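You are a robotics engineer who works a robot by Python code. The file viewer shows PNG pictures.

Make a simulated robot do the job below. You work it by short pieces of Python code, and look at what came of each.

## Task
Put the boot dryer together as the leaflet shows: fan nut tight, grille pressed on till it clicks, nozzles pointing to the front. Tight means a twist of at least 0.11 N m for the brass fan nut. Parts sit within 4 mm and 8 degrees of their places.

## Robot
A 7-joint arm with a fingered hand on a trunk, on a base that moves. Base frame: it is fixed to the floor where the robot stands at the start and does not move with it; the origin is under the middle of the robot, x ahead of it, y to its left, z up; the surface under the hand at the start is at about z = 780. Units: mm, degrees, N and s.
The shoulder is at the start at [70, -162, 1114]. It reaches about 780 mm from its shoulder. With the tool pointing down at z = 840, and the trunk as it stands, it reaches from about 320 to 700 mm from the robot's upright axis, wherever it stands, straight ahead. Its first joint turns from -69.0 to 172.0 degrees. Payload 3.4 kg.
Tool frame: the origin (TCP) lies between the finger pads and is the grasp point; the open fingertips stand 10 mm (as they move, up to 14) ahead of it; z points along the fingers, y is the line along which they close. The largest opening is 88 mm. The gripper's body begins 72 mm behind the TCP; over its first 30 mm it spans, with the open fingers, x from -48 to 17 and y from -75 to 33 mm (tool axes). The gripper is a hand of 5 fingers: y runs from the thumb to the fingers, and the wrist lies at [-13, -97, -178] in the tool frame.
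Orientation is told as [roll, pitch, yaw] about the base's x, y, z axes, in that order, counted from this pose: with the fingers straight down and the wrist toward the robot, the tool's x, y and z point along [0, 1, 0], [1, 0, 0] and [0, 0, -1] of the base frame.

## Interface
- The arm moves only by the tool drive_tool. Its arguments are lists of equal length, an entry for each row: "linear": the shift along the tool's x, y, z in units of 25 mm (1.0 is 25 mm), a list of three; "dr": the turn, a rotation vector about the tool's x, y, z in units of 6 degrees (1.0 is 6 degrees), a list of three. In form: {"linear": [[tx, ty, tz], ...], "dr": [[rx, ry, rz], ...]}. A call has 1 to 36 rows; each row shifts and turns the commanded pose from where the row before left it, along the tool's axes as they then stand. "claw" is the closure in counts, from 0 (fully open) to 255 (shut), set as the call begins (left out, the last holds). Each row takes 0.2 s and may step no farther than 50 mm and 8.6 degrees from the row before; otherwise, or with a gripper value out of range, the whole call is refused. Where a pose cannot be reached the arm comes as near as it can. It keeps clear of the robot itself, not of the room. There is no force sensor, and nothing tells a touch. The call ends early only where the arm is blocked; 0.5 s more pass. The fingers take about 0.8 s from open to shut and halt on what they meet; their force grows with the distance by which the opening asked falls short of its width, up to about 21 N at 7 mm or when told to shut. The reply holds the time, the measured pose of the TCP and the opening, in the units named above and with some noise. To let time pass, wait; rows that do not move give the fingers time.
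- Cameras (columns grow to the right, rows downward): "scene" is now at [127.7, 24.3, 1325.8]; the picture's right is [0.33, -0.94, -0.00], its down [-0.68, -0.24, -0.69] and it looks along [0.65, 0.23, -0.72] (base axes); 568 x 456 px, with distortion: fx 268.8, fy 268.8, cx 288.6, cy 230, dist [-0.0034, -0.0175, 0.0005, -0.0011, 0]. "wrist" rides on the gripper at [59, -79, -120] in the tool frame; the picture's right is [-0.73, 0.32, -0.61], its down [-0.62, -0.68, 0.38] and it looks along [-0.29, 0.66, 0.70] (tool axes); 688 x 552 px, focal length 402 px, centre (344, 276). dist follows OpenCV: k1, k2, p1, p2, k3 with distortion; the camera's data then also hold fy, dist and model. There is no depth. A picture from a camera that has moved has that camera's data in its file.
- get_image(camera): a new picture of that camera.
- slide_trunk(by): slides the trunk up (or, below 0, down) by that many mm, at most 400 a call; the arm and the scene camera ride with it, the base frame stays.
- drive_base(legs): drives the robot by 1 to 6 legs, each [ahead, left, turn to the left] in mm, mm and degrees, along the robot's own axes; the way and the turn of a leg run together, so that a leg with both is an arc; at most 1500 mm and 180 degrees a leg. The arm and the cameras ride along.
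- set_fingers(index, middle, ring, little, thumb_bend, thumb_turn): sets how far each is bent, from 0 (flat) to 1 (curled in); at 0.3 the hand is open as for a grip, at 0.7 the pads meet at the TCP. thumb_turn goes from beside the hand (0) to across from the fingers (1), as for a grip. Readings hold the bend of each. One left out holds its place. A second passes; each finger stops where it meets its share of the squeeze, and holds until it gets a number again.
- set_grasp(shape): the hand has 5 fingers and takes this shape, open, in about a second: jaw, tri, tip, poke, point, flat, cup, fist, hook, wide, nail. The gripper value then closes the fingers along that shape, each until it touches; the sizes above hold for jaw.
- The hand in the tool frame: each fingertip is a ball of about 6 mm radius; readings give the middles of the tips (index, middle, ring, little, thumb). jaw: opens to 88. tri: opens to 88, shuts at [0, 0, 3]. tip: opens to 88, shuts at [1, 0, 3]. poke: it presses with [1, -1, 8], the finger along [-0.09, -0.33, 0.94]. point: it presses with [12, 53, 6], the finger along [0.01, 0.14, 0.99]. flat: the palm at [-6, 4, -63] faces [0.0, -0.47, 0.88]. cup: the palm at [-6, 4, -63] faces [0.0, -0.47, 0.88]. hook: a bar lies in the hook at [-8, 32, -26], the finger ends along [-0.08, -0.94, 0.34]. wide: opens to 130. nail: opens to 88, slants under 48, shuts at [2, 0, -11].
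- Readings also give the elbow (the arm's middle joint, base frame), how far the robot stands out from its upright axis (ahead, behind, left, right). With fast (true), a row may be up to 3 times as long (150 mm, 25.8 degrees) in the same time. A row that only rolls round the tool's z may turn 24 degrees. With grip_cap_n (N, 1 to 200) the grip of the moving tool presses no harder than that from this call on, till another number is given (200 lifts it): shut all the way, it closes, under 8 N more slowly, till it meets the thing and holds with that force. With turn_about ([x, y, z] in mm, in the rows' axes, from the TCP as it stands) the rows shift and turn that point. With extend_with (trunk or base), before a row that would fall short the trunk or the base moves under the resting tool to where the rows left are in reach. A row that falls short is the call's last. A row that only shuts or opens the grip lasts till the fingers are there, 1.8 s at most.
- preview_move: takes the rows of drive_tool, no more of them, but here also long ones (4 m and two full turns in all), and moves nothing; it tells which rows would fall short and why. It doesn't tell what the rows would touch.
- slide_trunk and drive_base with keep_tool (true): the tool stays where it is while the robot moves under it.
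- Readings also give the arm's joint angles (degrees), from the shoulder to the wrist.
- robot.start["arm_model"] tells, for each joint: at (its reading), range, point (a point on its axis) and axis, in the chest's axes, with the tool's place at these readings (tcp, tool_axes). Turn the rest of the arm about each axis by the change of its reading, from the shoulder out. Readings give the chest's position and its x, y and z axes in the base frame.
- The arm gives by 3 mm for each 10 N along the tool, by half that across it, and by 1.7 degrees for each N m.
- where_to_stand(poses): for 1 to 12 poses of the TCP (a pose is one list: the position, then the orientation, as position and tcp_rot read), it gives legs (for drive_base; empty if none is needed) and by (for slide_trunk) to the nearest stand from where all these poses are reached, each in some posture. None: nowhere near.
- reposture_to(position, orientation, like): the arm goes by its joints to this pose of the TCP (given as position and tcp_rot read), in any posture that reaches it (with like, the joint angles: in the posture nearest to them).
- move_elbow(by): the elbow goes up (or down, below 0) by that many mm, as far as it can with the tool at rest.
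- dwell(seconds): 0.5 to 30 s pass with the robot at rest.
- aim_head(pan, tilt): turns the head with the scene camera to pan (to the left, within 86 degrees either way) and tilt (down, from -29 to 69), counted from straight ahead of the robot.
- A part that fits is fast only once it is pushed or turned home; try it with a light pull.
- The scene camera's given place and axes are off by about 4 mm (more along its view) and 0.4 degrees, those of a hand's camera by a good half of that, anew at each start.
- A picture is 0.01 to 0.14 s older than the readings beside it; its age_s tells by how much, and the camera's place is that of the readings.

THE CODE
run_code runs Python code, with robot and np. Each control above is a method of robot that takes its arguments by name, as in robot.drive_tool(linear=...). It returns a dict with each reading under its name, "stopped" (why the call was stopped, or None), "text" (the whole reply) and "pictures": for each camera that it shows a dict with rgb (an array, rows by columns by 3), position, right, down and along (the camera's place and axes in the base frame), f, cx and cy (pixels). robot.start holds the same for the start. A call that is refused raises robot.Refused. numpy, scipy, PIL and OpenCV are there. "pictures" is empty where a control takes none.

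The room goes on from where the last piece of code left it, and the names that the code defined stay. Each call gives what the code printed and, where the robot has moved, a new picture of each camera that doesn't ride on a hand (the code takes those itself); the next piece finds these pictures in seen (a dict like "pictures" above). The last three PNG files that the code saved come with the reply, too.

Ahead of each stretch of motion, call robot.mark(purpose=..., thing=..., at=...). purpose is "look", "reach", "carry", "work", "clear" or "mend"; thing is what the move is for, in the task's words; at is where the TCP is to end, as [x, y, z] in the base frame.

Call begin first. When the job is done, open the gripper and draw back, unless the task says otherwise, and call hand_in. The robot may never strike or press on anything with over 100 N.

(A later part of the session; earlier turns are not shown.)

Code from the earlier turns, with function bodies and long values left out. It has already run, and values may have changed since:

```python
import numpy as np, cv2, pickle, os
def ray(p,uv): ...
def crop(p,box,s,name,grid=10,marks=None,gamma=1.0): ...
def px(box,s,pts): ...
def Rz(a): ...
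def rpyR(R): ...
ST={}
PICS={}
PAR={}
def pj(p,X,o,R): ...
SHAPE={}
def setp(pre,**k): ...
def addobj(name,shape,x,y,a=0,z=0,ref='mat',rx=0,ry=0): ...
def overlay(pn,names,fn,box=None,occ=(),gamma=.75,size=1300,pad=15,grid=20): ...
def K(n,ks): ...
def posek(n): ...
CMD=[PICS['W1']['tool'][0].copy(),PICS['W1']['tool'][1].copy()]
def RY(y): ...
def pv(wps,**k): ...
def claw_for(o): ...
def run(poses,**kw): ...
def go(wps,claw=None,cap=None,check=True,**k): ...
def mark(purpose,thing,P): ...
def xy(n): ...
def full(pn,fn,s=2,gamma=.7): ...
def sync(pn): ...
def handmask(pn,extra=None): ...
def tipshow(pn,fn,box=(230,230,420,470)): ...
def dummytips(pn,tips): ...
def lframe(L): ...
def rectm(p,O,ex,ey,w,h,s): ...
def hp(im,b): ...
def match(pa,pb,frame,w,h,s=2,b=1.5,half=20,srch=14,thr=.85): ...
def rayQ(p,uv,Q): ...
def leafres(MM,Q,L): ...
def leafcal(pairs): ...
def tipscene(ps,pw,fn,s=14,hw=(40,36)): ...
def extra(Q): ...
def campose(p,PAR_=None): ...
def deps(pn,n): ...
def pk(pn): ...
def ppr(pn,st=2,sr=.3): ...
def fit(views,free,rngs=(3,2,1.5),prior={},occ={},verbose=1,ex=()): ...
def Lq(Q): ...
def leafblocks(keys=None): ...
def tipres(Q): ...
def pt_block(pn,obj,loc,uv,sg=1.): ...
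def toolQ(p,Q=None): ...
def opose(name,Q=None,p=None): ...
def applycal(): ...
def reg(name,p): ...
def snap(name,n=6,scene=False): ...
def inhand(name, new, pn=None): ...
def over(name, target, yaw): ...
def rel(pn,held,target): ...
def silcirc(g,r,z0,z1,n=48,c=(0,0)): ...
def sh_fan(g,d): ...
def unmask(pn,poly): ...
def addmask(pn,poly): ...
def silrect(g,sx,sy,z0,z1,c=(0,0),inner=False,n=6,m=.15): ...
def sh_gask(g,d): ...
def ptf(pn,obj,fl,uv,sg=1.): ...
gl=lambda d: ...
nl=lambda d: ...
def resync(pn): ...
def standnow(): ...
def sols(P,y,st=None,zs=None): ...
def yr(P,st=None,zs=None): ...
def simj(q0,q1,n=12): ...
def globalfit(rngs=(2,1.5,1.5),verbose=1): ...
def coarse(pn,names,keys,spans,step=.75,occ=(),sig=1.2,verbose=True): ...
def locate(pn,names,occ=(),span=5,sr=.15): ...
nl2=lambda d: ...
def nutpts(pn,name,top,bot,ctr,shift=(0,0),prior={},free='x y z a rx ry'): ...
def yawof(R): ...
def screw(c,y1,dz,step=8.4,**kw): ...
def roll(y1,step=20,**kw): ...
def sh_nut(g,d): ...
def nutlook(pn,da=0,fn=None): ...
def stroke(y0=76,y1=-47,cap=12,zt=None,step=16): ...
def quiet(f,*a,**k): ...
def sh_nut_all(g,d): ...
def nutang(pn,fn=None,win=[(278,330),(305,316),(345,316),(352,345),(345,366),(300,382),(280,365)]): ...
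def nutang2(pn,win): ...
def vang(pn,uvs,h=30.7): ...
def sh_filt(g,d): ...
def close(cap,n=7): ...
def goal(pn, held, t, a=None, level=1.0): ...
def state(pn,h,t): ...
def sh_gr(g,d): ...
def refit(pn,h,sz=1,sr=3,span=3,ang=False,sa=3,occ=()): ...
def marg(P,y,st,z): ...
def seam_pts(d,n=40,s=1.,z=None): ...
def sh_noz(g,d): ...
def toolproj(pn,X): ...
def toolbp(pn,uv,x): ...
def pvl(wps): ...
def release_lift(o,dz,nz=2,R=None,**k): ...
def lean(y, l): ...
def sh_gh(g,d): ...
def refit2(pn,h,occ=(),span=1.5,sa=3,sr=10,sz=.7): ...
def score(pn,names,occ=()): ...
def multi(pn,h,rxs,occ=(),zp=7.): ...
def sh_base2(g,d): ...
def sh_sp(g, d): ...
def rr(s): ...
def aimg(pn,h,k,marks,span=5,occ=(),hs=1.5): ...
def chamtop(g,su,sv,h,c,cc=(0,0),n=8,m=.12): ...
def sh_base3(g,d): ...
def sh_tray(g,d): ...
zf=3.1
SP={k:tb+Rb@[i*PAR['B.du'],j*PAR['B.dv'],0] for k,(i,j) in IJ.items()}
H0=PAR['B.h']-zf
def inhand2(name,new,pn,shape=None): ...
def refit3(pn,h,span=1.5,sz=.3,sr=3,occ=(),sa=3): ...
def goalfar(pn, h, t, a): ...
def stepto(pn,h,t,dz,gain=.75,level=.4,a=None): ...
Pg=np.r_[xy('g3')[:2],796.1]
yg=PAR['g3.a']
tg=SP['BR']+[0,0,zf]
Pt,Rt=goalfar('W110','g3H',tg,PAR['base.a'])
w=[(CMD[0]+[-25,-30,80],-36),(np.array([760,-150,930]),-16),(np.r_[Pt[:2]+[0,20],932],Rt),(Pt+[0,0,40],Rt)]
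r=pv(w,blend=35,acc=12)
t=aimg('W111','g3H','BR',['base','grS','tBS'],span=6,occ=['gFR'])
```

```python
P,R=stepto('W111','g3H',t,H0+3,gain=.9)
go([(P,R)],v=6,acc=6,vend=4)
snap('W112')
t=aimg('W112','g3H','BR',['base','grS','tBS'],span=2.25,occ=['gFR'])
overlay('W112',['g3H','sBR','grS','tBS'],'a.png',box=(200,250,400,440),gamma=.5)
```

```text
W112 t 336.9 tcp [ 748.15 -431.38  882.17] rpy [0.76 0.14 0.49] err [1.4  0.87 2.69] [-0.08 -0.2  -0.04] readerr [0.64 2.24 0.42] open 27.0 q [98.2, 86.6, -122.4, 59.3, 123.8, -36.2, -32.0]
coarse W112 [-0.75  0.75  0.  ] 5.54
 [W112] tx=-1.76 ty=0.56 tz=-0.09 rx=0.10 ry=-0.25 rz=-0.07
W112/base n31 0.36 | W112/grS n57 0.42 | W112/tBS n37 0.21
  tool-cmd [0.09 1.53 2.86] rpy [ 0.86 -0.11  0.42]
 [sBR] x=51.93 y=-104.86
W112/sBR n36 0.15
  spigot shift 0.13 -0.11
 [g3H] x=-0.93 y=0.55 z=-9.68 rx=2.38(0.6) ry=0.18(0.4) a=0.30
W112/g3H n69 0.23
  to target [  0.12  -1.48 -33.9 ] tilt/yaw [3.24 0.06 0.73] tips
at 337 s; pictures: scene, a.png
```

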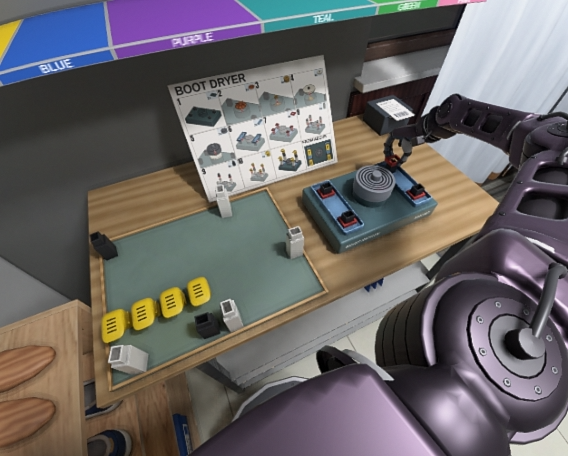

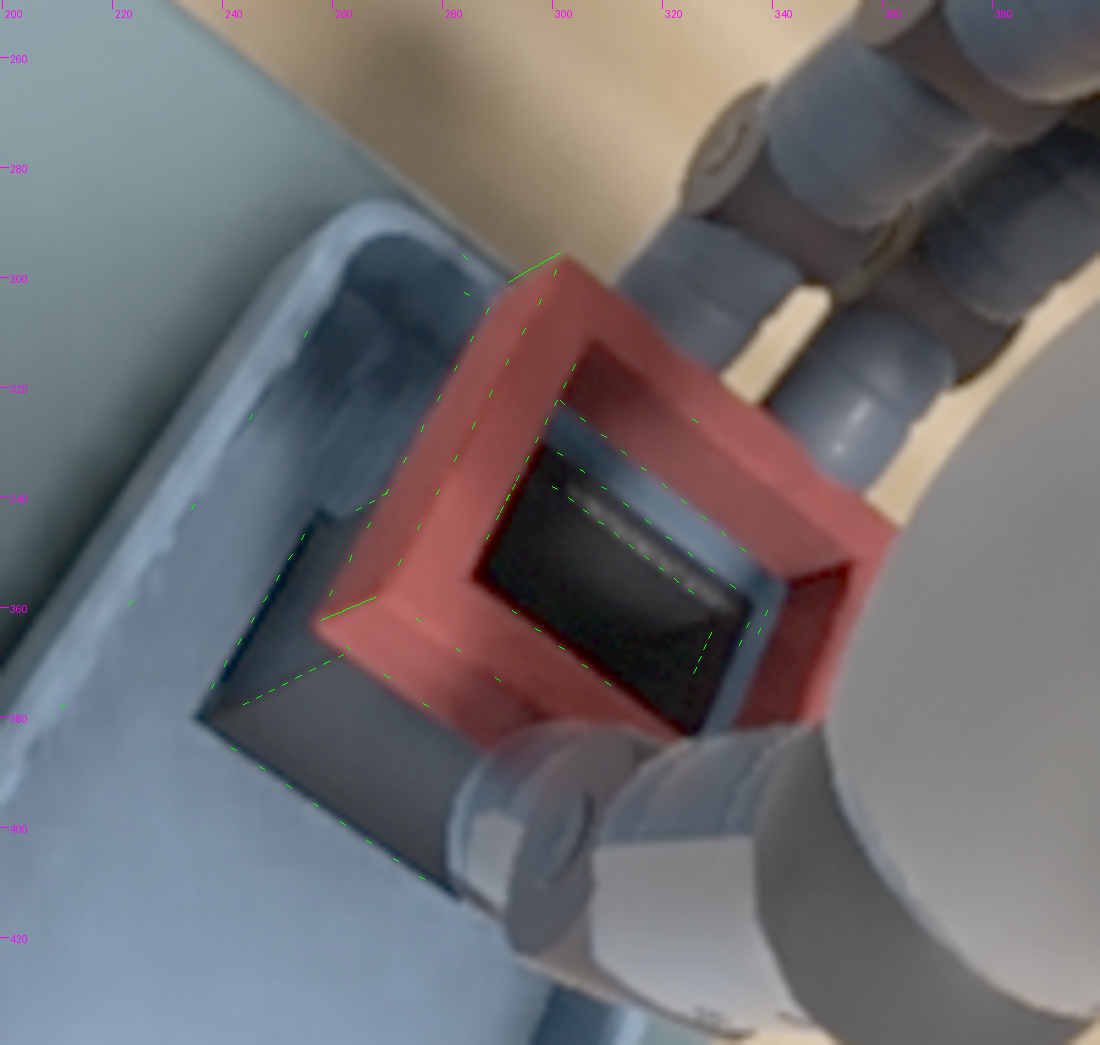

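```python
setp('g3H',x=-.9,y=.1,rx=.5,ry=.1,a=0);state('W112','g3H',t)
P,R=stepto('W112','g3H',t,0,gain=1.15,level=0)
h0=CMD[0][2]-P[2]
run([(P+[0,0,h0-.7],R),(P+[0,0,h0-3],R),(P+[0,0,h0-6],R),(P+[0,0,h0-8.5],R)])
snap('W113')
t=aimg('W113','g3H','BR',['base','grS','tBS'],span=2.25,occ=['gFR'])
overlay('W113',['g3H','sBR','grS','tBS'],'a.png',box=(200,250,400,440),gamma=.5)
```

```text
to target [  0.09  -1.03 -33.89] tilt/yaw [ 1.36 -0.01  0.42] tips 
W113 t 338.2 tcp [ 746.98 -431.76  872.11] rpy [ 0.86  0.12 -0.05] err [0.13 1.68 1.13] [ 0.01 -0.22 -0.1 ] readerr [-1.32  0.78  0.72] open 27.0 q [96.0, 85.9, -122.8, 58.3, 127.0, -34.5, -33.7]
coarse W113 [-0.75  0.    1.5 ] 5.24
 [W113] tx=-1.19 ty=-0.37 tz=0.94 rx=0.08 ry=-0.26 rz=-0.06
W113/base n31 0.57 | W113/grS n55 0.38 | W113/tBS n32 0.24
  tool-cmd [-0.57  1.4   2.35] rpy [ 0.94 -0.14 -0.11]
 [sBR] x=51.98 y=-105.23
W113/sBR n36 0.30
  spigot shift 0.18 -0.48
 [g3H] x=-1.47 y=0.64 z=-9.64 rx=2.64(0.6) ry=1.28(0.7) a=-0.28
W113/g3H n62 0.15
  to target [  1.26  -0.63 -24.93] tilt/yaw [ 3.57  1.16 -0.34] tips
at 338 s; pictures: scene, a.png
```

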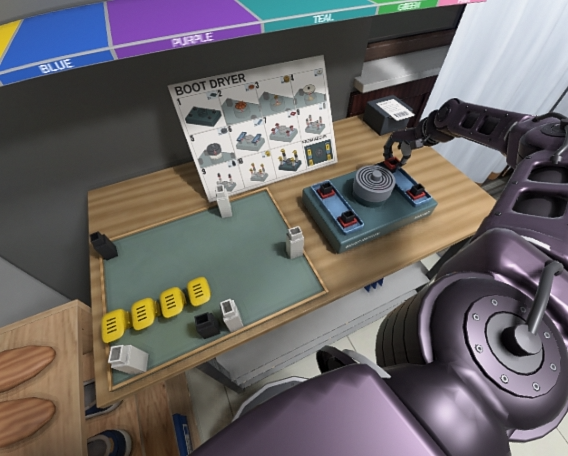

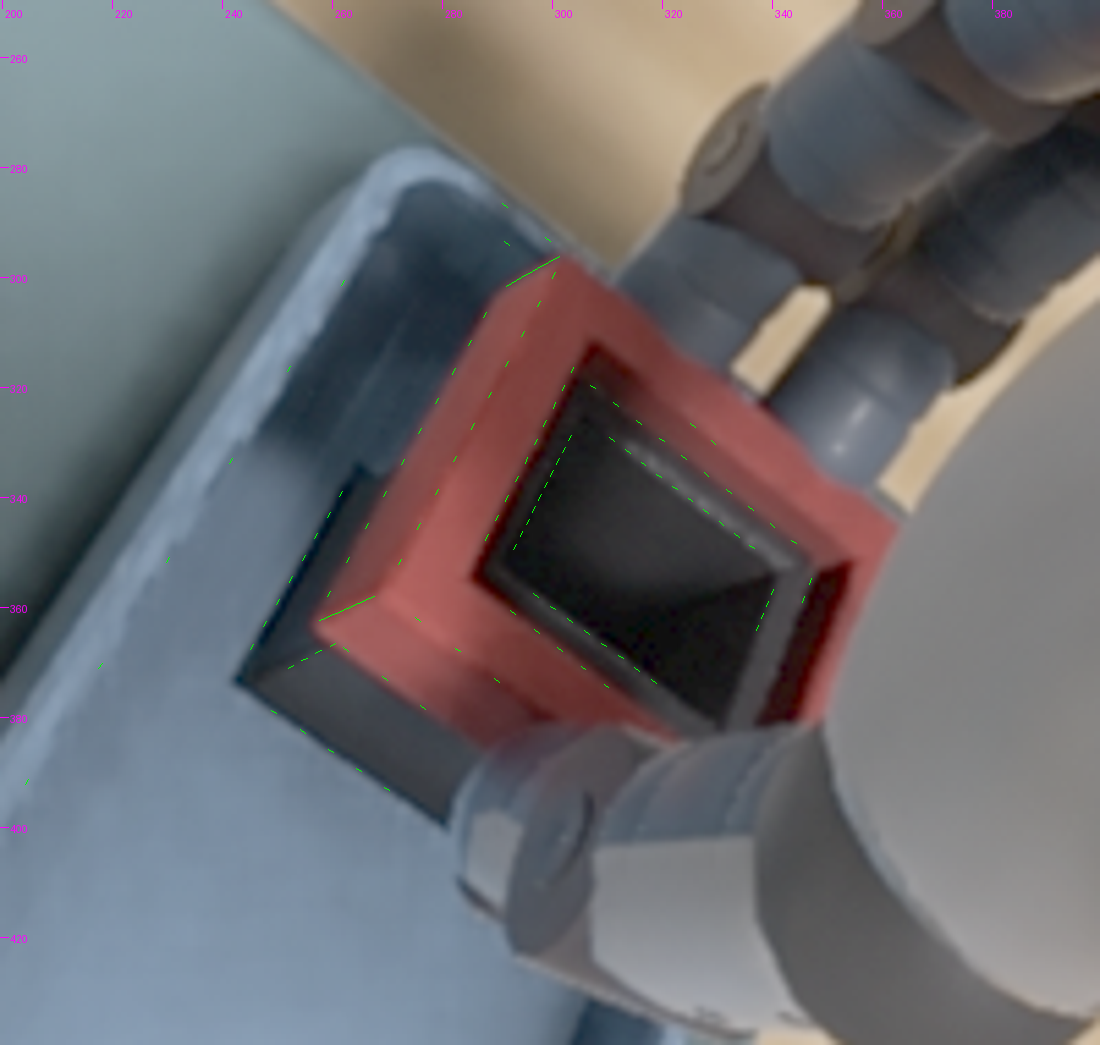

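```python
setp('g3H',x=-.9,y=.1,rx=.5,ry=.1,a=0)
P,R=stepto('W113','g3H',t,3.2,gain=.6,level=0)
go([(P,R)],v=9,acc=6,vend=4)
snap('W114')
mark('clear','red gasket',CMD[0]+[0,0,48])
release_lift(36,48,nz=2,v=20,acc=8,vend=18)
snap('W115')
addobj('gBR','Gh',PAR['B.du'],-PAR['B.dv'],0,zf,ref='base')
locate('W115',['base','grS','tBS'],occ=['grS','gFR','gBR'],span=4)
overlay('W115',['gBR','base','grS','tBS'],'a.png',box=(150,240,420,520),gamma=.5)
crop(PICS['W99'],(420,0,620,220),5,'b.png',gamma=1.3)
```

```text
W114 t 339.3 tcp [ 745.77 -433.25  852.86] rpy [ 0.73 -0.05  0.04] err [-1.5   0.24  3.61] [-0.11 -0.39 -0.06] readerr [-0.13  1.99  2.65] open 27.1 q [89.9, 83.6, -122.8, 55.7, 136.5, -31.2, -40.3]
W115 t 341.8 tcp [ 745.88 -432.92  896.87] rpy [0.81 0.1  0.02] err [-1.39  0.57 -0.38] [-0.04 -0.24 -0.08] readerr [-0.84  0.31  0.95] open 35.0 q [99.5, 88.4, -118.4, 60.9, 117.2, -39.6, -27.7]
coarse W115 [-0.25  0.5   2.75] 5.3
 [W115] tx=-0.55(0.3) ty=0.56 tz=2.34 rx=0.07 ry=-0.03 rz=-0.07
W115/base n50 0.28 | W115/grS n60 0.34 | W115/tBS n24 0.30
  tool-cmd [-1.94  1.18  1.94] rpy [ 0.88  0.07 -0.05]
at 342 s; pictures: scene, a.png, b.png
```

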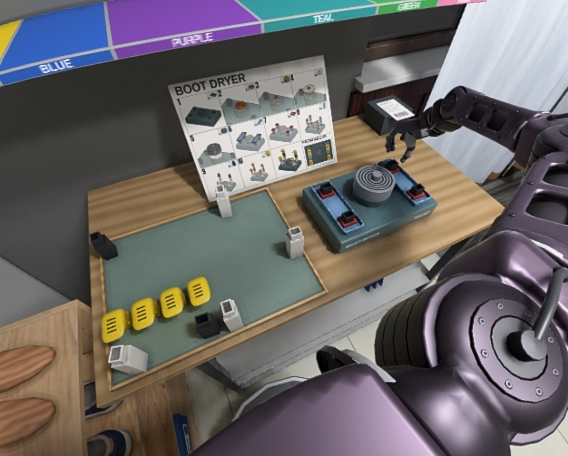

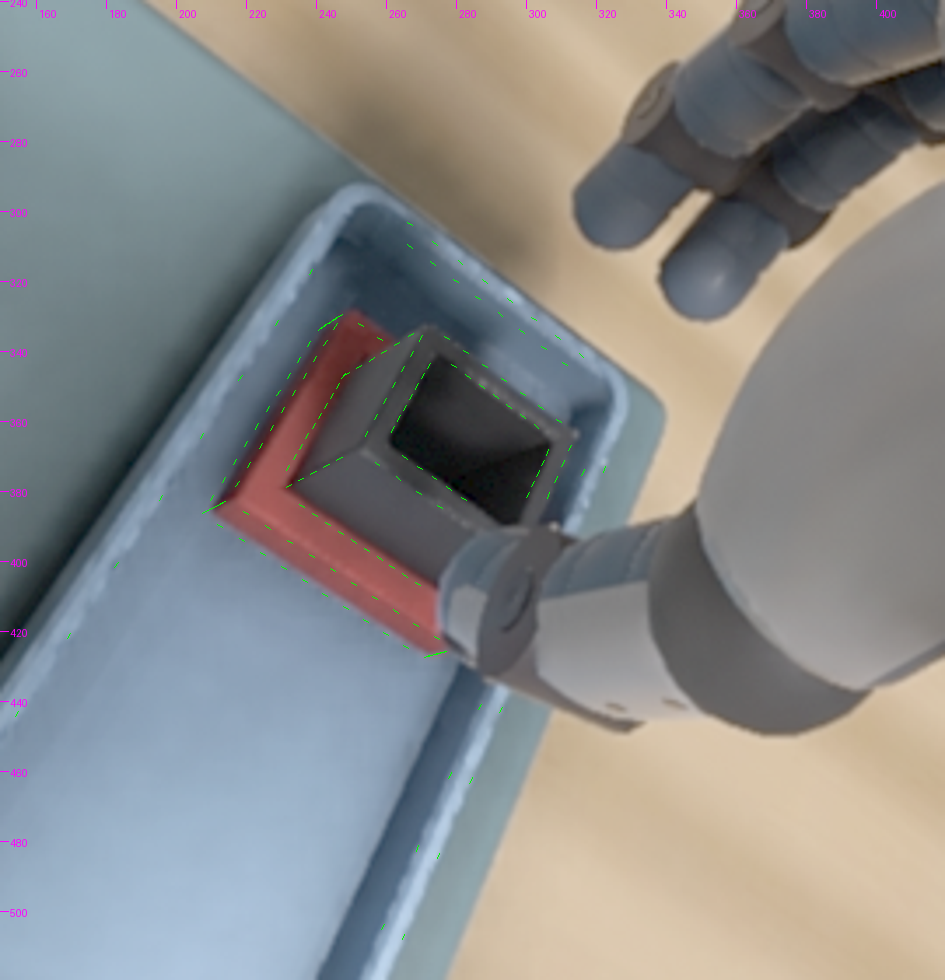

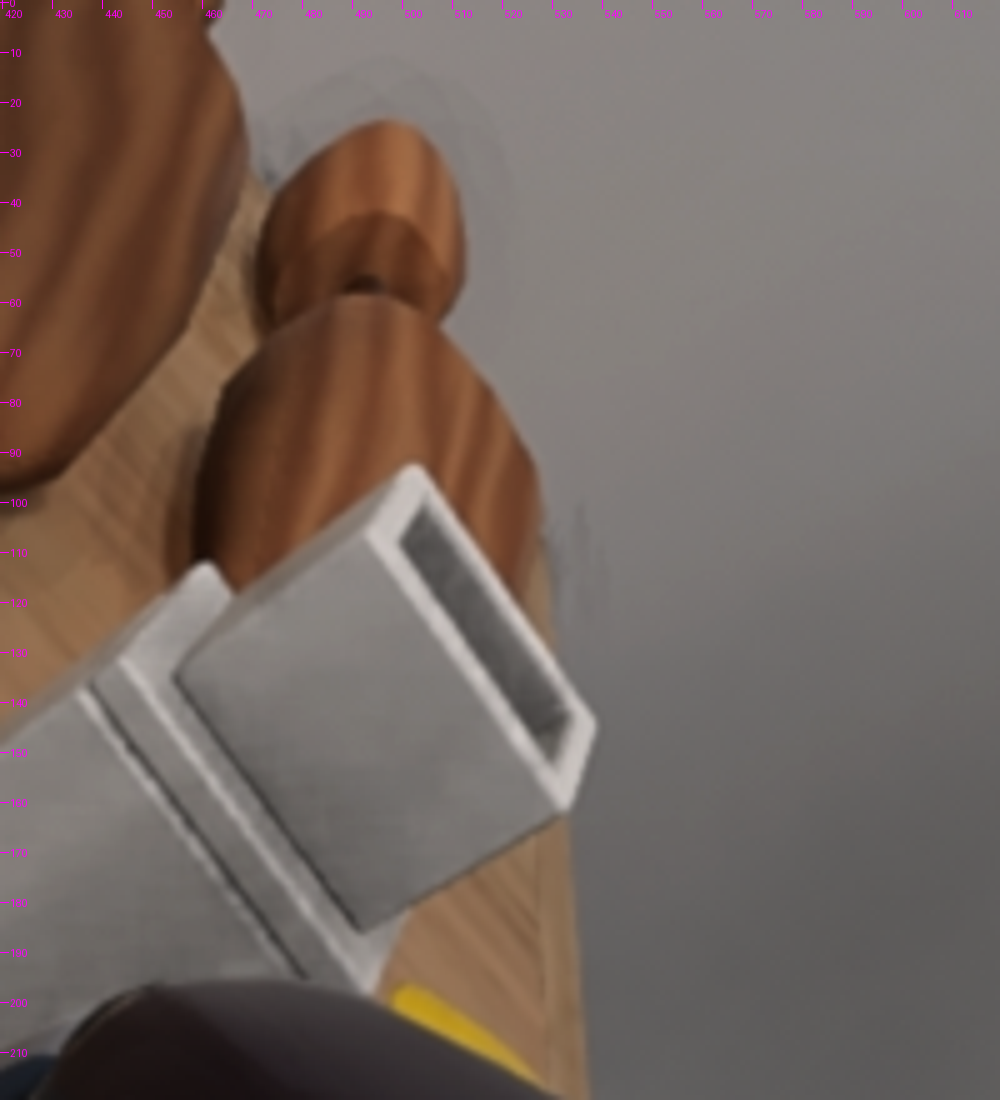

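```python
setp('tBS',x=.9);setp('gBR',x=PAR['B.du']+.3,y=-PAR['B.dv']-.8);setp('gFR',x=-PAR['B.du'],y=-PAR['B.dv']-.7)
def sh_tube(g,d):
    g.box(d.su,d.sv,0,d.h,n=10,m=.1);g.box(d.pu,d.pv,d.h,d.h+d.hp,hole=(d.pu-2*d.t,d.pv-2*d.t),n=6,bot=True,vert=True)
SHAPE['Wt']=sh_tube;SHAPE['Kt']=sh_tube
p=PICS['W99'];Rw,tw=opose('w3')
def onplane(p,uv,obj,axis,val):
    R,t=opose(obj);o=R.T@(np.array(p['position'])-t);d=ray(p,uv)@R;return o+d*((val-o[axis])/d[:,axis])[:,None]
print('shoulder',onplane(p,px((420,0),5,[[122,660],[250,830],[365,990]]),'w3',0,-13.3))
print('groove',onplane(p,px((420,0),5,[[90,680],[300,975]]),'w3',0,-13.3))
print('spigot foot',onplane(p,px((420,0),5,[[175,678],[360,932]]),'w3',0,-9.8))
print('spigot top',onplane(p,px((420,0),5,[[365,535],[565,812]]),'w3',0,-9.8))
p=PICS['W68']
print('k2 shoulder',onplane(p,px((150,20),3.5,[[232,262],[405,388]]),'k2',1,-16.3))
print('k2 foot',onplane(p,px((150,20),3.5,[[268,252],[400,348]]),'k2',1,-12.8))
print('k2 top',onplane(p,px((150,20),3.5,[[330,162],[462,258]]),'k2',1,-12.8))
```

```text
shoulder [[-13.3   15.99  73.59]
 [-13.3   -0.18  73.78]
 [-13.3  -15.74  73.61]]
groove [[-13.3   16.28  70.75]
 [-13.3  -12.04  70.21]]
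spigot foot [[ -9.8   12.2   74.64]
 [ -9.8  -12.42  74.6 ]]
spigot top [[ -9.8   12.22  91.15]
 [ -9.8  -12.58  91.5 ]]
k2 shoulder [[-12.71 -16.3   53.75]
 [ 13.02 -16.3   53.3 ]]
k2 foot [[ -9.73 -12.8   55.64]
 [  9.95 -12.8   55.54]]
k2 top [[ -8.83 -12.8   71.98]
 [  9.65 -12.8   72.61]]
at 342 s; pictures: none, as the robot has not moved
```

```python
setp('Wt',su=26.6,sv=32.6,h=74,hp=18,pu=19.6,pv=25.6,t=2.8);setp('Kt',su=26.6,sv=32.6,h=54,hp=18,pu=19.6,pv=25.6,t=2.8)
vw={};oc={}
for pn in['W90','W91','W93','W96','W97','W99','W101']: vw[pn]=['w3','k1','n2'];oc[pn]=['n1','n3']
for pn in['W64','W67']: vw[pn]=['w1','g1','tB','base','grS','n1','n2','w2'];oc[pn]=['tAHW64'] if pn=='W64' else ['tAS']
vw['W82']=['w1','g1']
for pn in['W68','W74','W75']: vw[pn]=['k2','g4','g3']
vw['W68']=['k2','g4','tB']
for pn in['W14','W54']: vw[pn]=['w1','w4','base'];oc[pn]=['grH'] if pn=='W54' else ['nutH']
pr={};fr=[]
for pn in vw: pr.update(ppr(pn,1.3,.12));fr+=pk(pn)
fr+=K('Wt','su sv h hp pu pv t')+K('Kt','su sv h hp pu pv t')+sum([posek(n) for n in['w1','w2','w3','w4','k1','k2']],[])
for k in K('Wt','su sv h hp pu pv t')+K('Kt','su sv h hp pu pv t'):pr[k]=(PAR[k],.5)
fit(vw,fr,rngs=(3,2,1.5),prior=pr,occ=oc)
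overlay('W99',['w3'],'a.png',gamma=1.2);overlay('W74',['k2'],'b.png',gamma=.5);overlay('W67',['w1'],'c.png',gamma=1.2)
```

```text
[W90] tx=1.05(0.3) ty=0.11 tz=-0.55 rx=0.06 ry=0.09 rz=0.00 [W91] tx=0.17 ty=-0.66 tz=-0.30 rx=0.05 ry=0.09 rz=0.03 [W93] tx=1.05 ty=0.00 tz=-0.64 rx=0.03 ry=-0.00 rz=0.07 [W96] tx=-0.32(0.3) ty=-0.19 tz=-1.51 rx=0.12 ry=0.06 rz=-0.02 [W97] tx=0.38(0.3) ty=0.91 tz=-0.68 rx=0.01 ry=0.05 rz=0.04 [W99] tx=0.19 ty=1.52 tz=0.50 rx=-0.01 ry=0.03 rz=-0.02 [W101] tx=-0.28 ty=0.26 tz=-0.46 rx=-0.04 ry=0.09 rz=-0.07 [W64] tx=-0.98 ty=-0.25 tz=1.04 rx=-0.01 ry=0.04 rz=-0.03 [W67] tx=-0.65 ty=-0.15 tz=0.55 rx=0.02 ry=-0.06 rz=-0.11 [W82] tx=-0.30 ty=0.01(0.3) tz=-0.95(0.3) rx=0.00 ry=0.05 rz=-0.06 [W68] tx=-0.97 ty=0.05 tz=-0.36 rx=0.06 ry=-0.11 rz=-0.05 [W74] tx=-0.24(0.3) ty=-0.75 tz=-1.64 rx=0.04 ry=0.03 rz=0.02 [W75] tx=0.13 ty=-1.92 tz=-1.18 rx=0.08 ry=0.04 rz=0.04 [W14] tx=-0.58 ty=-0.09 tz=0.58 rx=-0.12 ry=0.01 rz=-0.06 [W54] tx=0.31 ty=0.48 tz=1.42 rx=0.01 ry=0.05 rz=-0.04 [Wt] su=27.10 sv=33.06 h=74.05 hp=17.65 pu=19.54 pv=25.46 t=2.75 [Kt] su=26.95 sv=32.78 h=53.66 hp=17.94 pu=19.66 pv=25.32 t=3.03 [w1] x=644.92 y=-83.57 a=-2.63 [w2] x=545.33 y=103.64 a=85.61(0.3) [w3] x=546.54 y=295.39 a=73.85 [w4] x=839.89 y=29.15(0.4) a=77.09(0.5) [k1] x=551.12 y=153.65 a=-4.99 [k2] x=836.25 y=327.44 a=-85.56
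W90/w3 n100 0.19 | W90/k1 n56 0.17 | W90/n2 n46 0.13 | W91/w3 n106 0.34 | W91/k1 n41 0.07 | W91/n2 n14 0.22 | W93/w3 n96 0.37 | W93/k1 n32 0.07 | W93/n2 n36 0.33 | W96/w3 n103 0.18 | W96/k1 n67 0.31 | W96/n2 n49 0.23 | W97/w3 n128 0.29 | W97/k1 n36 0.09 | W97/n2 n6 0.91 | W99/w3 n125 0.20 | W99/k1 n41 0.12 | W99/n2 n13 0.60 | W101/w3 n124 0.20 | W101/k1 n43 0.21 | W101/n2 n15 0.48 | W64/w1 n116 0.34 | W64/g1 n69 0.09 | W64/tB n138 0.13 | W64/base n48 0.20 | W64/grS n23 0.32 | W64/n1 n58 0.19 | W64/n2 n43 0.06 | W64/w2 n35 0.16 | W67/w1 n127 0.27 | W67/g1 n71 0.06 | W67/tB n142 0.13 | W67/base n74 0.35 | W67/grS n31 0.25 | W67/n1 n58 0.16 | W67/n2 n44 0.08 | W67/w2 n65 0.20 | W82/w1 n50 0.16 | W82/g1 n63 0.09 | W68/k2 n112 0.26 | W68/g4 n63 0.26 | W68/tB n91 0.16 | W74/k2 n102 0.36 | W74/g4 n49 0.20 | W74/g3 n51 0.14 | W75/k2 n106 0.32 | W75/g4 n28 0.19 | W75/g3 n43 0.13 | W14/w1 n72 0.32 | W14/w4 n147 0.23 | W14/base n129 0.22 | W54/w1 n14 0.20 | W54/w4 n20 0.14 | W54/base n253 0.23
at 342 s; pictures: a.png, b.png, c.png
```

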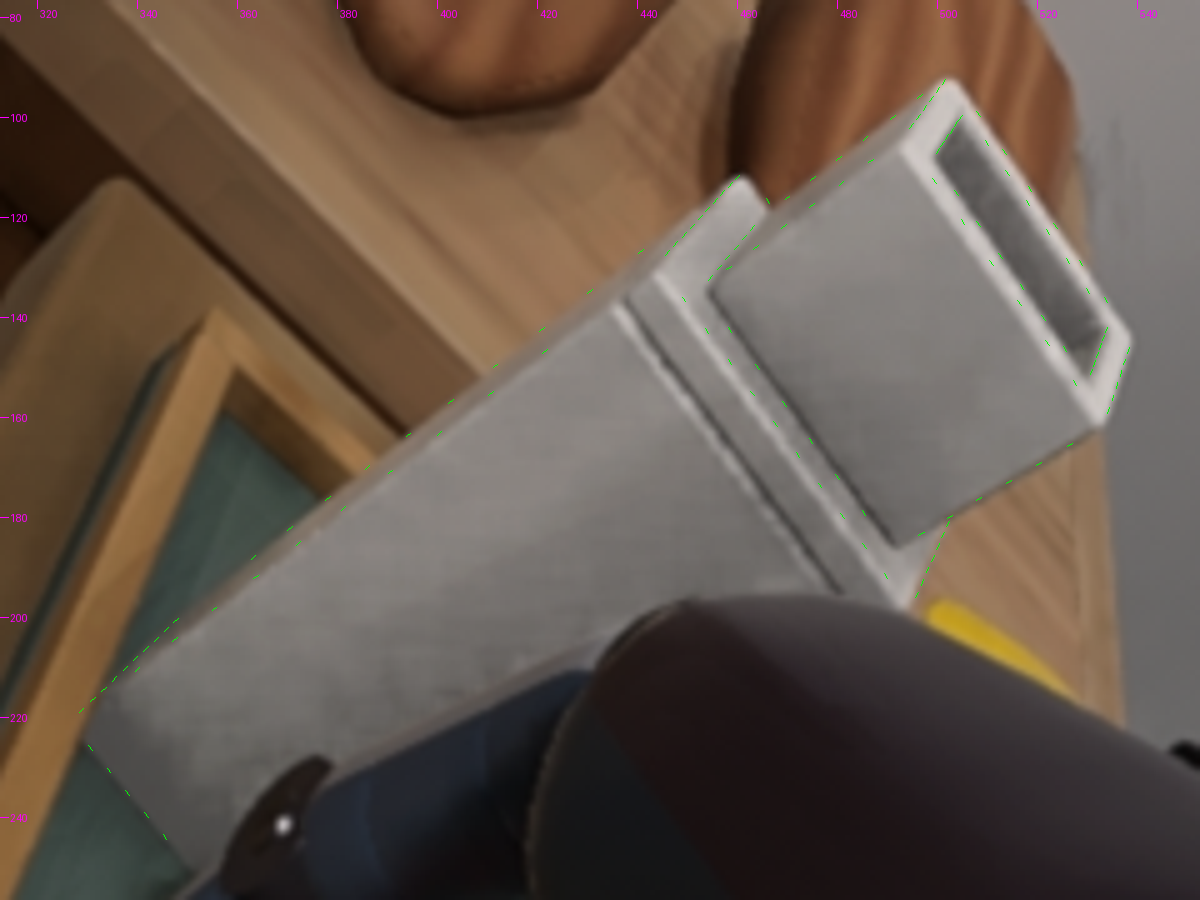

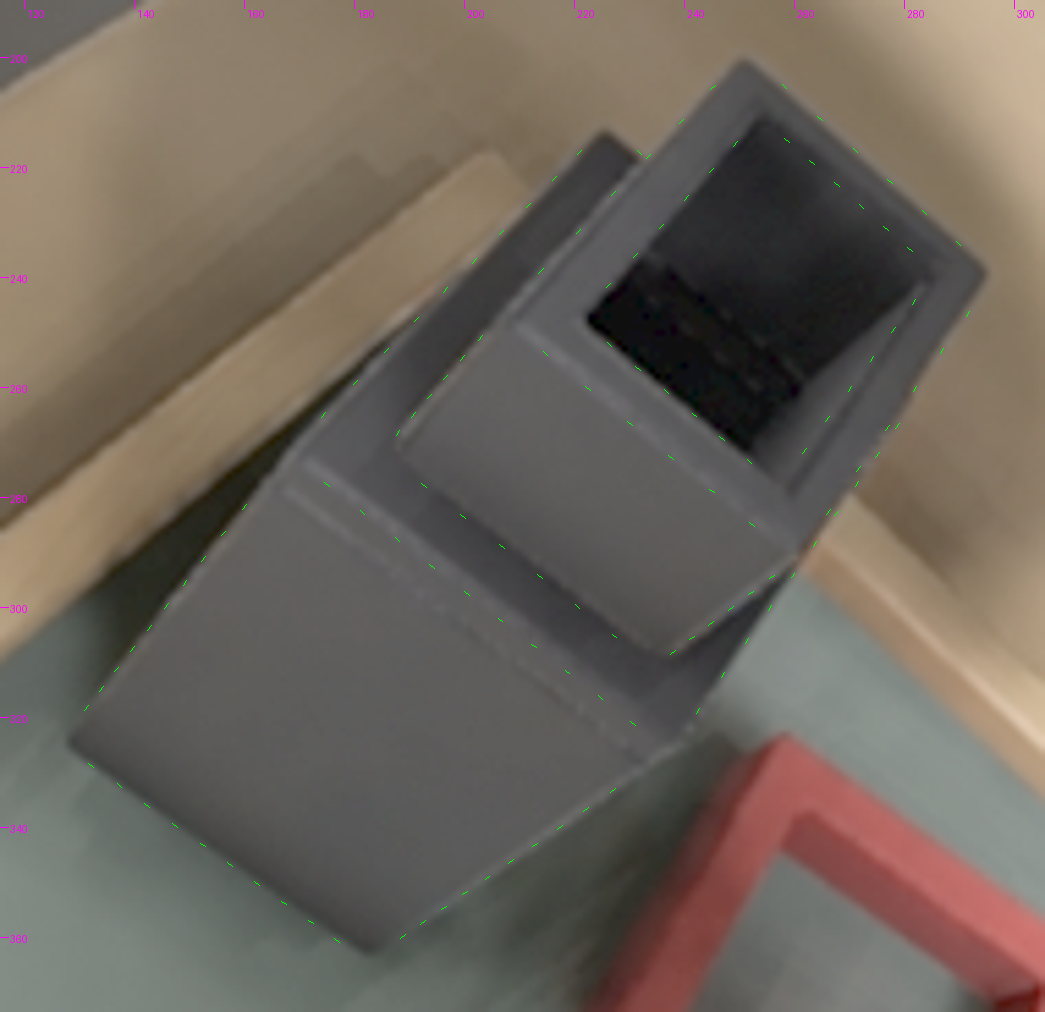

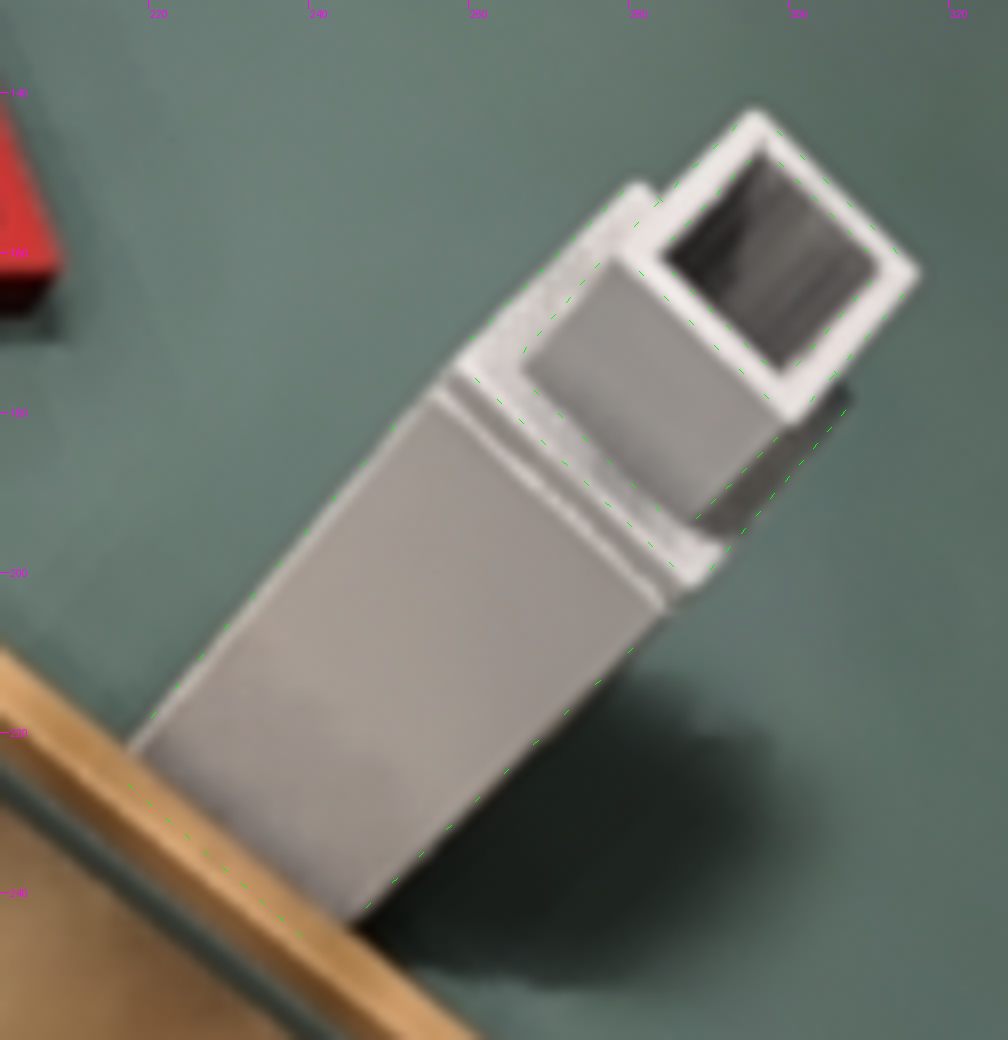

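```python
setp('Wt',su=27.05,sv=33.05,h=74,hp=17.8,pu=19.6,pv=25.5,t=2.8);setp('Kt',su=26.95,sv=32.9,h=53.8,hp=17.9,pu=19.6,pv=25.5,t=2.9)
resync('W115')
GH=62
Pg=xy('w4')+[0,0,GH];yg=PAR['w4.a']
w=[(np.r_[CMD[0][:2]+[10,30],935],6),(Pg+[-12,-50,75],yg-10),(Pg+[0,0,48],yg)]
r=pv(w+[(Pg,yg)],blend=35)
assert 'every row' in r['text']
mark('reach','white tube',Pg)
go(w,claw=claw_for(40),blend=35)
snap('W116')
locate('W116',['w4','n1','n2','n3','n4','k2'],span=5)
fit({'W116':['w4','n1','n2','n3','n4','k2']},pk('W116')+posek('w4'),prior=ppr('W116',1.5,.12))
overlay('W116',['w4','n1','n2','n3','n4','k2'],'a.png',box=(0,0,688,552))
```

```text
15 rows: every row is in reach
fingertips at the last pose, as now bent (base frame): [[804.0, 247.0, 842.0], [819.0, 247.0, 842.0], [833.0, 219.0, 895.0], [843.0, 218.0, 901.0], [813.0, 198.0, 843.0]]
W116 t 345.8 tcp [842.42  26.33 894.92] rpy [-0.21  0.03 76.87] err [ 2.52 -2.83 -1.73] [-0.07 -0.2  -0.22] readerr [ 4.17 -2.02 -2.34] open 38.8 q [86.7, 42.1, -101.7, 63.7, 125.6, -52.6, -58.7]
coarse W116 [ 0.25  0.25 -0.5 ] 5.04
 [W116] tx=-0.63 ty=-0.07 tz=-0.16 rx=0.14 ry=-0.05 rz=-0.06
W116/w4 n119 0.25 | W116/n2 n14 0.30 | W116/k2 n139 0.28
  tool-cmd [ 2.06 -2.69 -1.67] rpy [-0.23 -0.12 76.81]
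 [W116] tx=-0.02(0.5) ty=0.24(0.4) tz=0.01 rx=0.11 ry=-0.01 rz=0.01 [w4] x=840.34(0.4) y=29.49(0.3) a=76.95
W116/w4 n119 0.21 | W116/n2 n14 0.09 | W116/k2 n139 0.27
at 346 s; pictures: scene, a.png
```

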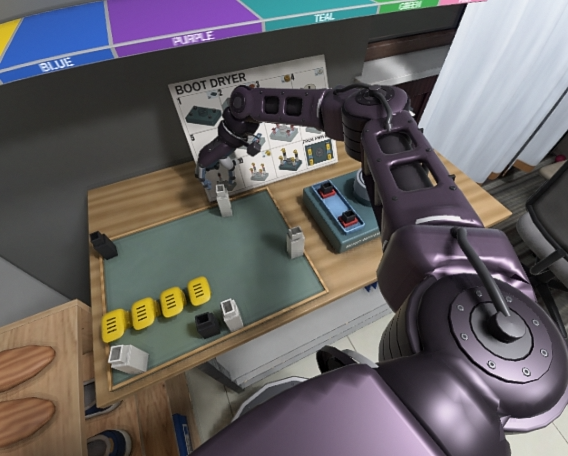

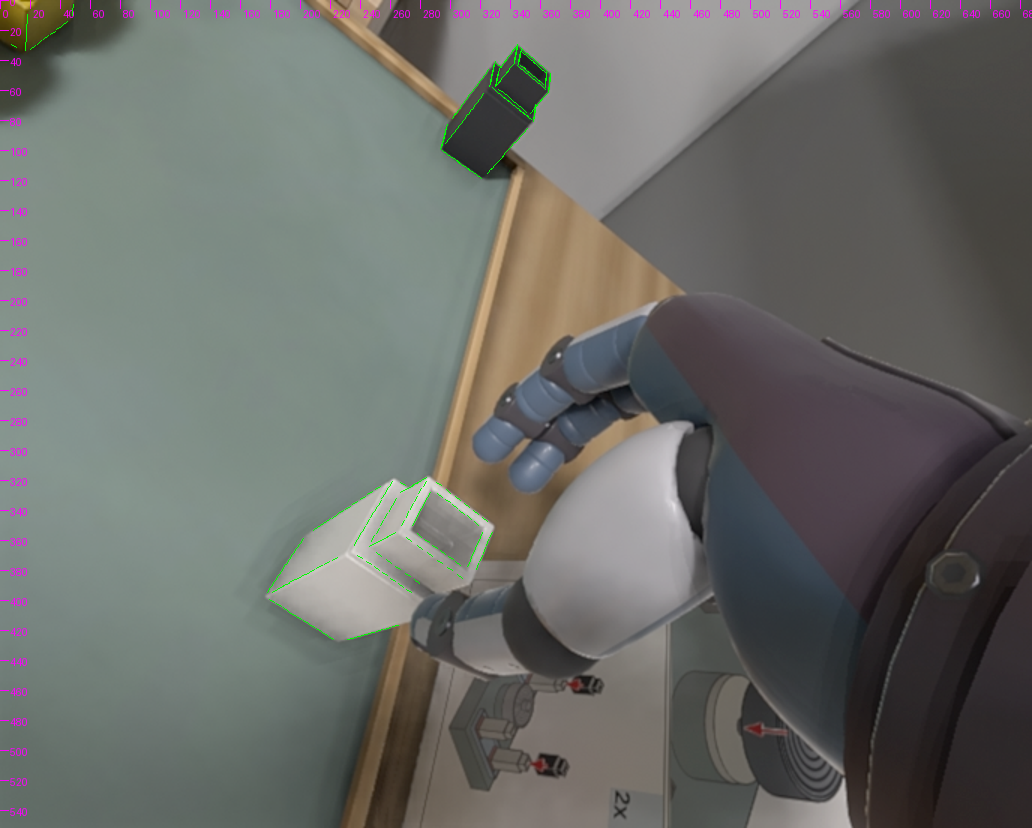

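```python
def thumbmask(pn):
    # for a tall held part, which stands in front of the two fingers: mask only palm and thumb
    p=PICS[pn];m=np.zeros(p['rgb'].shape[:2],np.uint8);P,R=p['tool'];o,Rc=campose(p)
    cv2.fillPoly(m,[np.array([(412,235),(430,198),(470,190),(560,220),(688,275),(688,552),(560,552),(560,515),(500,470),(465,402),(400,445),(345,400),(346,360),(372,312),(420,280)])],1)
    t=np.array(p['tips'][4]);b=np.array((5,-35,-45.));mid=(t+b)/2+np.array([0,-6,0])
    for f in np.linspace(0,1,14):
        X=P+R@((1-f)**2*t+2*f*(1-f)*mid+f*f*b);uv=pj(p,X,o,Rc);d=((X-o)@Rc)[2];cv2.circle(m,(int(uv[0]),int(uv[1])),int((9+3*f)*402/d),1,-1)
    p['mask']=m>0
resync('W116')
yg=PAR['w4.a'];ey=Rz(yg)@[1,0,0];Pg=xy('w4')+[0,0,GH]+ey*.4
go([(Pg+[0,0,34],yg),(Pg,yg)],v=16,acc=9,vend=5,blend=6)
snap('W117');thumbmask('W117')
locate('W117',['w4','k2'],span=3)
print(rel('W117','w4',PICS['W117']['tool'][0]))
overlay('W117',['w4'],'a.png',box=(170,250,430,460),gamma=1)
```

```text
W117 t 347.3 tcp [840.69  30.6  849.47] rpy [-0.23  0.   76.88] err [0.27 0.72 0.83] [-0.05 -0.23 -0.07] readerr [ 1.09  2.07 -1.04] open 38.8 q [80.3, 39.8, -101.0, 59.8, 126.5, -48.9, -63.4]
coarse W117 [-0.75 -0.75  0.  ] 4.68
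 [W117] tx=-0.45 ty=-0.80 tz=0.07 rx=0.01 ry=0.14 rz=-0.00
W117/w4 n83 0.21 | W117/k2 n108 0.18
  tool-cmd [-0.47 -0.05  0.74] rpy [-0.1   0.02 76.87]
[-0.38  0.33 62.74]
at 347 s; pictures: scene, a.png
```

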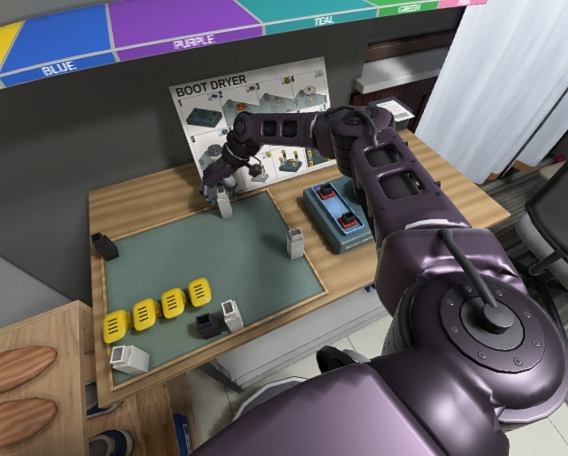

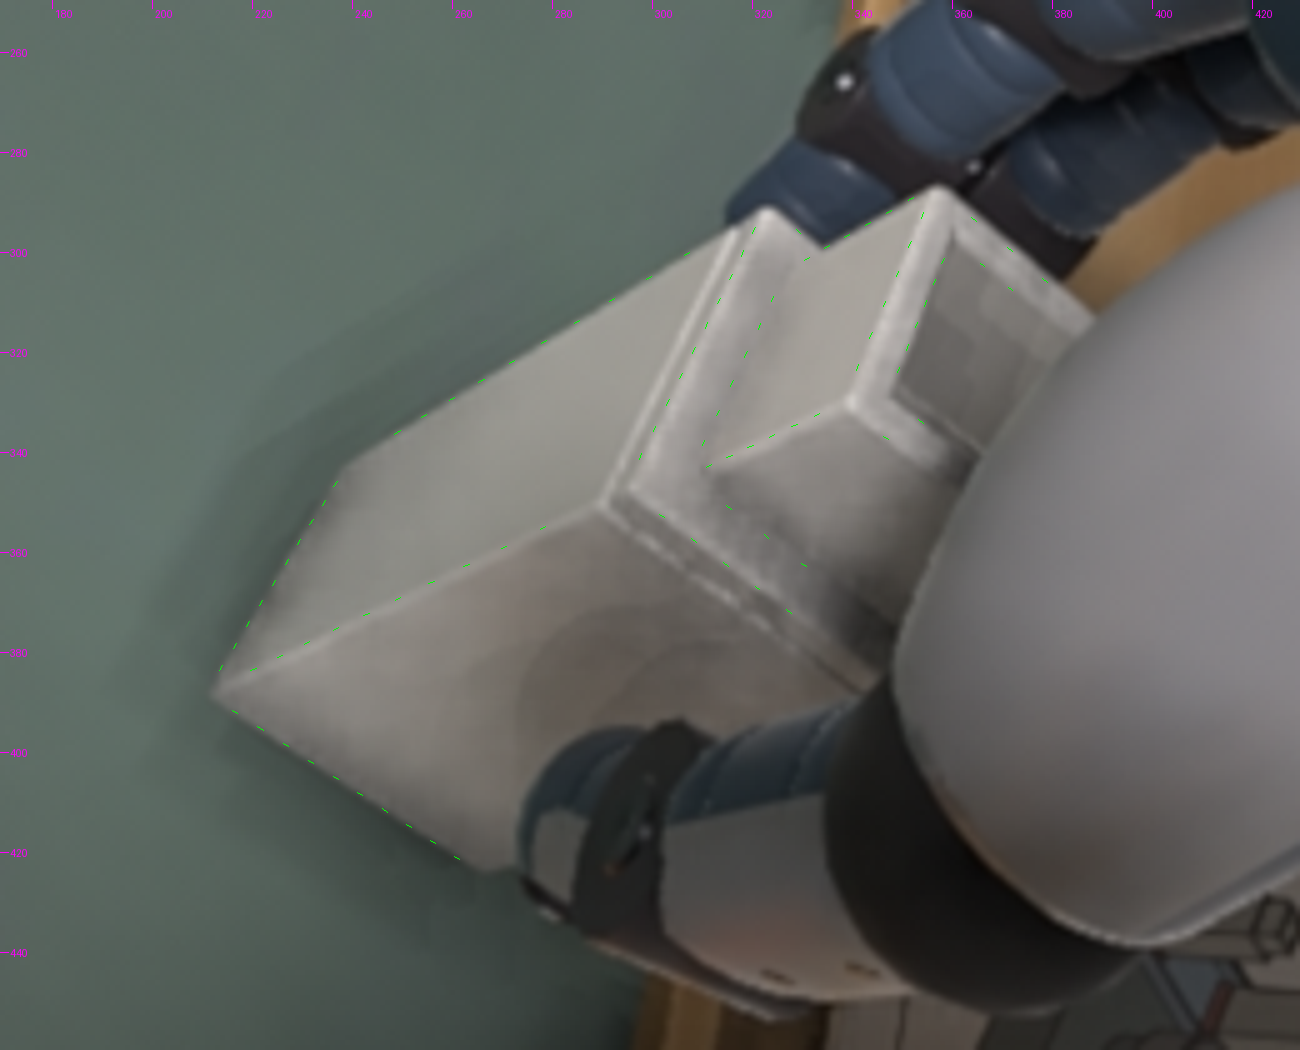

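```python
def refit_t(pn,h,span=2.25,sa=2.25,sz=.3,occ=(),sr=3,do_coarse=True):
    if do_coarse: coarse(pn,[h],K(h,'x y rx ry'),[span,span,sa,sa],step=.75,verbose=False,occ=occ)
    fit({pn:[h]},K(h,'x y z rx ry a'),rngs=(2.5,2,1.5),prior={h+'.z':(PAR[h+'.z'],sz),h+'.rx':(PAR[h+'.rx'],sr),h+'.ry':(PAR[h+'.ry'],sr),h+'.a':(PAR[h+'.a'],2)},occ={pn:occ})
resync('W117')
close(12)
snap('W118');thumbmask('W118')
inhand2('w4','w4H','W117');refit_t('W118','w4H')
overlay('W118',['w4H'],'a.png',box=(170,250,430,460),gamma=1)
```

```text
closed t 349.4 21.9 [[7.6, 16.7, 3.0], [-6.9, 17.1, 2.5], [-0.4, -18.5, 2.4]]
W118 t 349.4 tcp [840.78  30.58 849.62] rpy [-0.27 -0.   76.87] err [0.82 0.75 0.23] [-0.06 -0.27 -0.08] readerr [ 1.65  2.1  -1.68] open 21.9 q [80.3, 39.8, -101.0, 59.8, 126.5, -48.9, -63.3]
w4H [ -0.22  -0.33 -62.74   0.1   -0.02   0.08]
 [w4H] x=-0.59 y=-0.10 z=-62.67 rx=0.38 ry=0.12 a=0.30(0.3)
W118/w4H n87 0.14
at 349 s; pictures: scene, a.png
```

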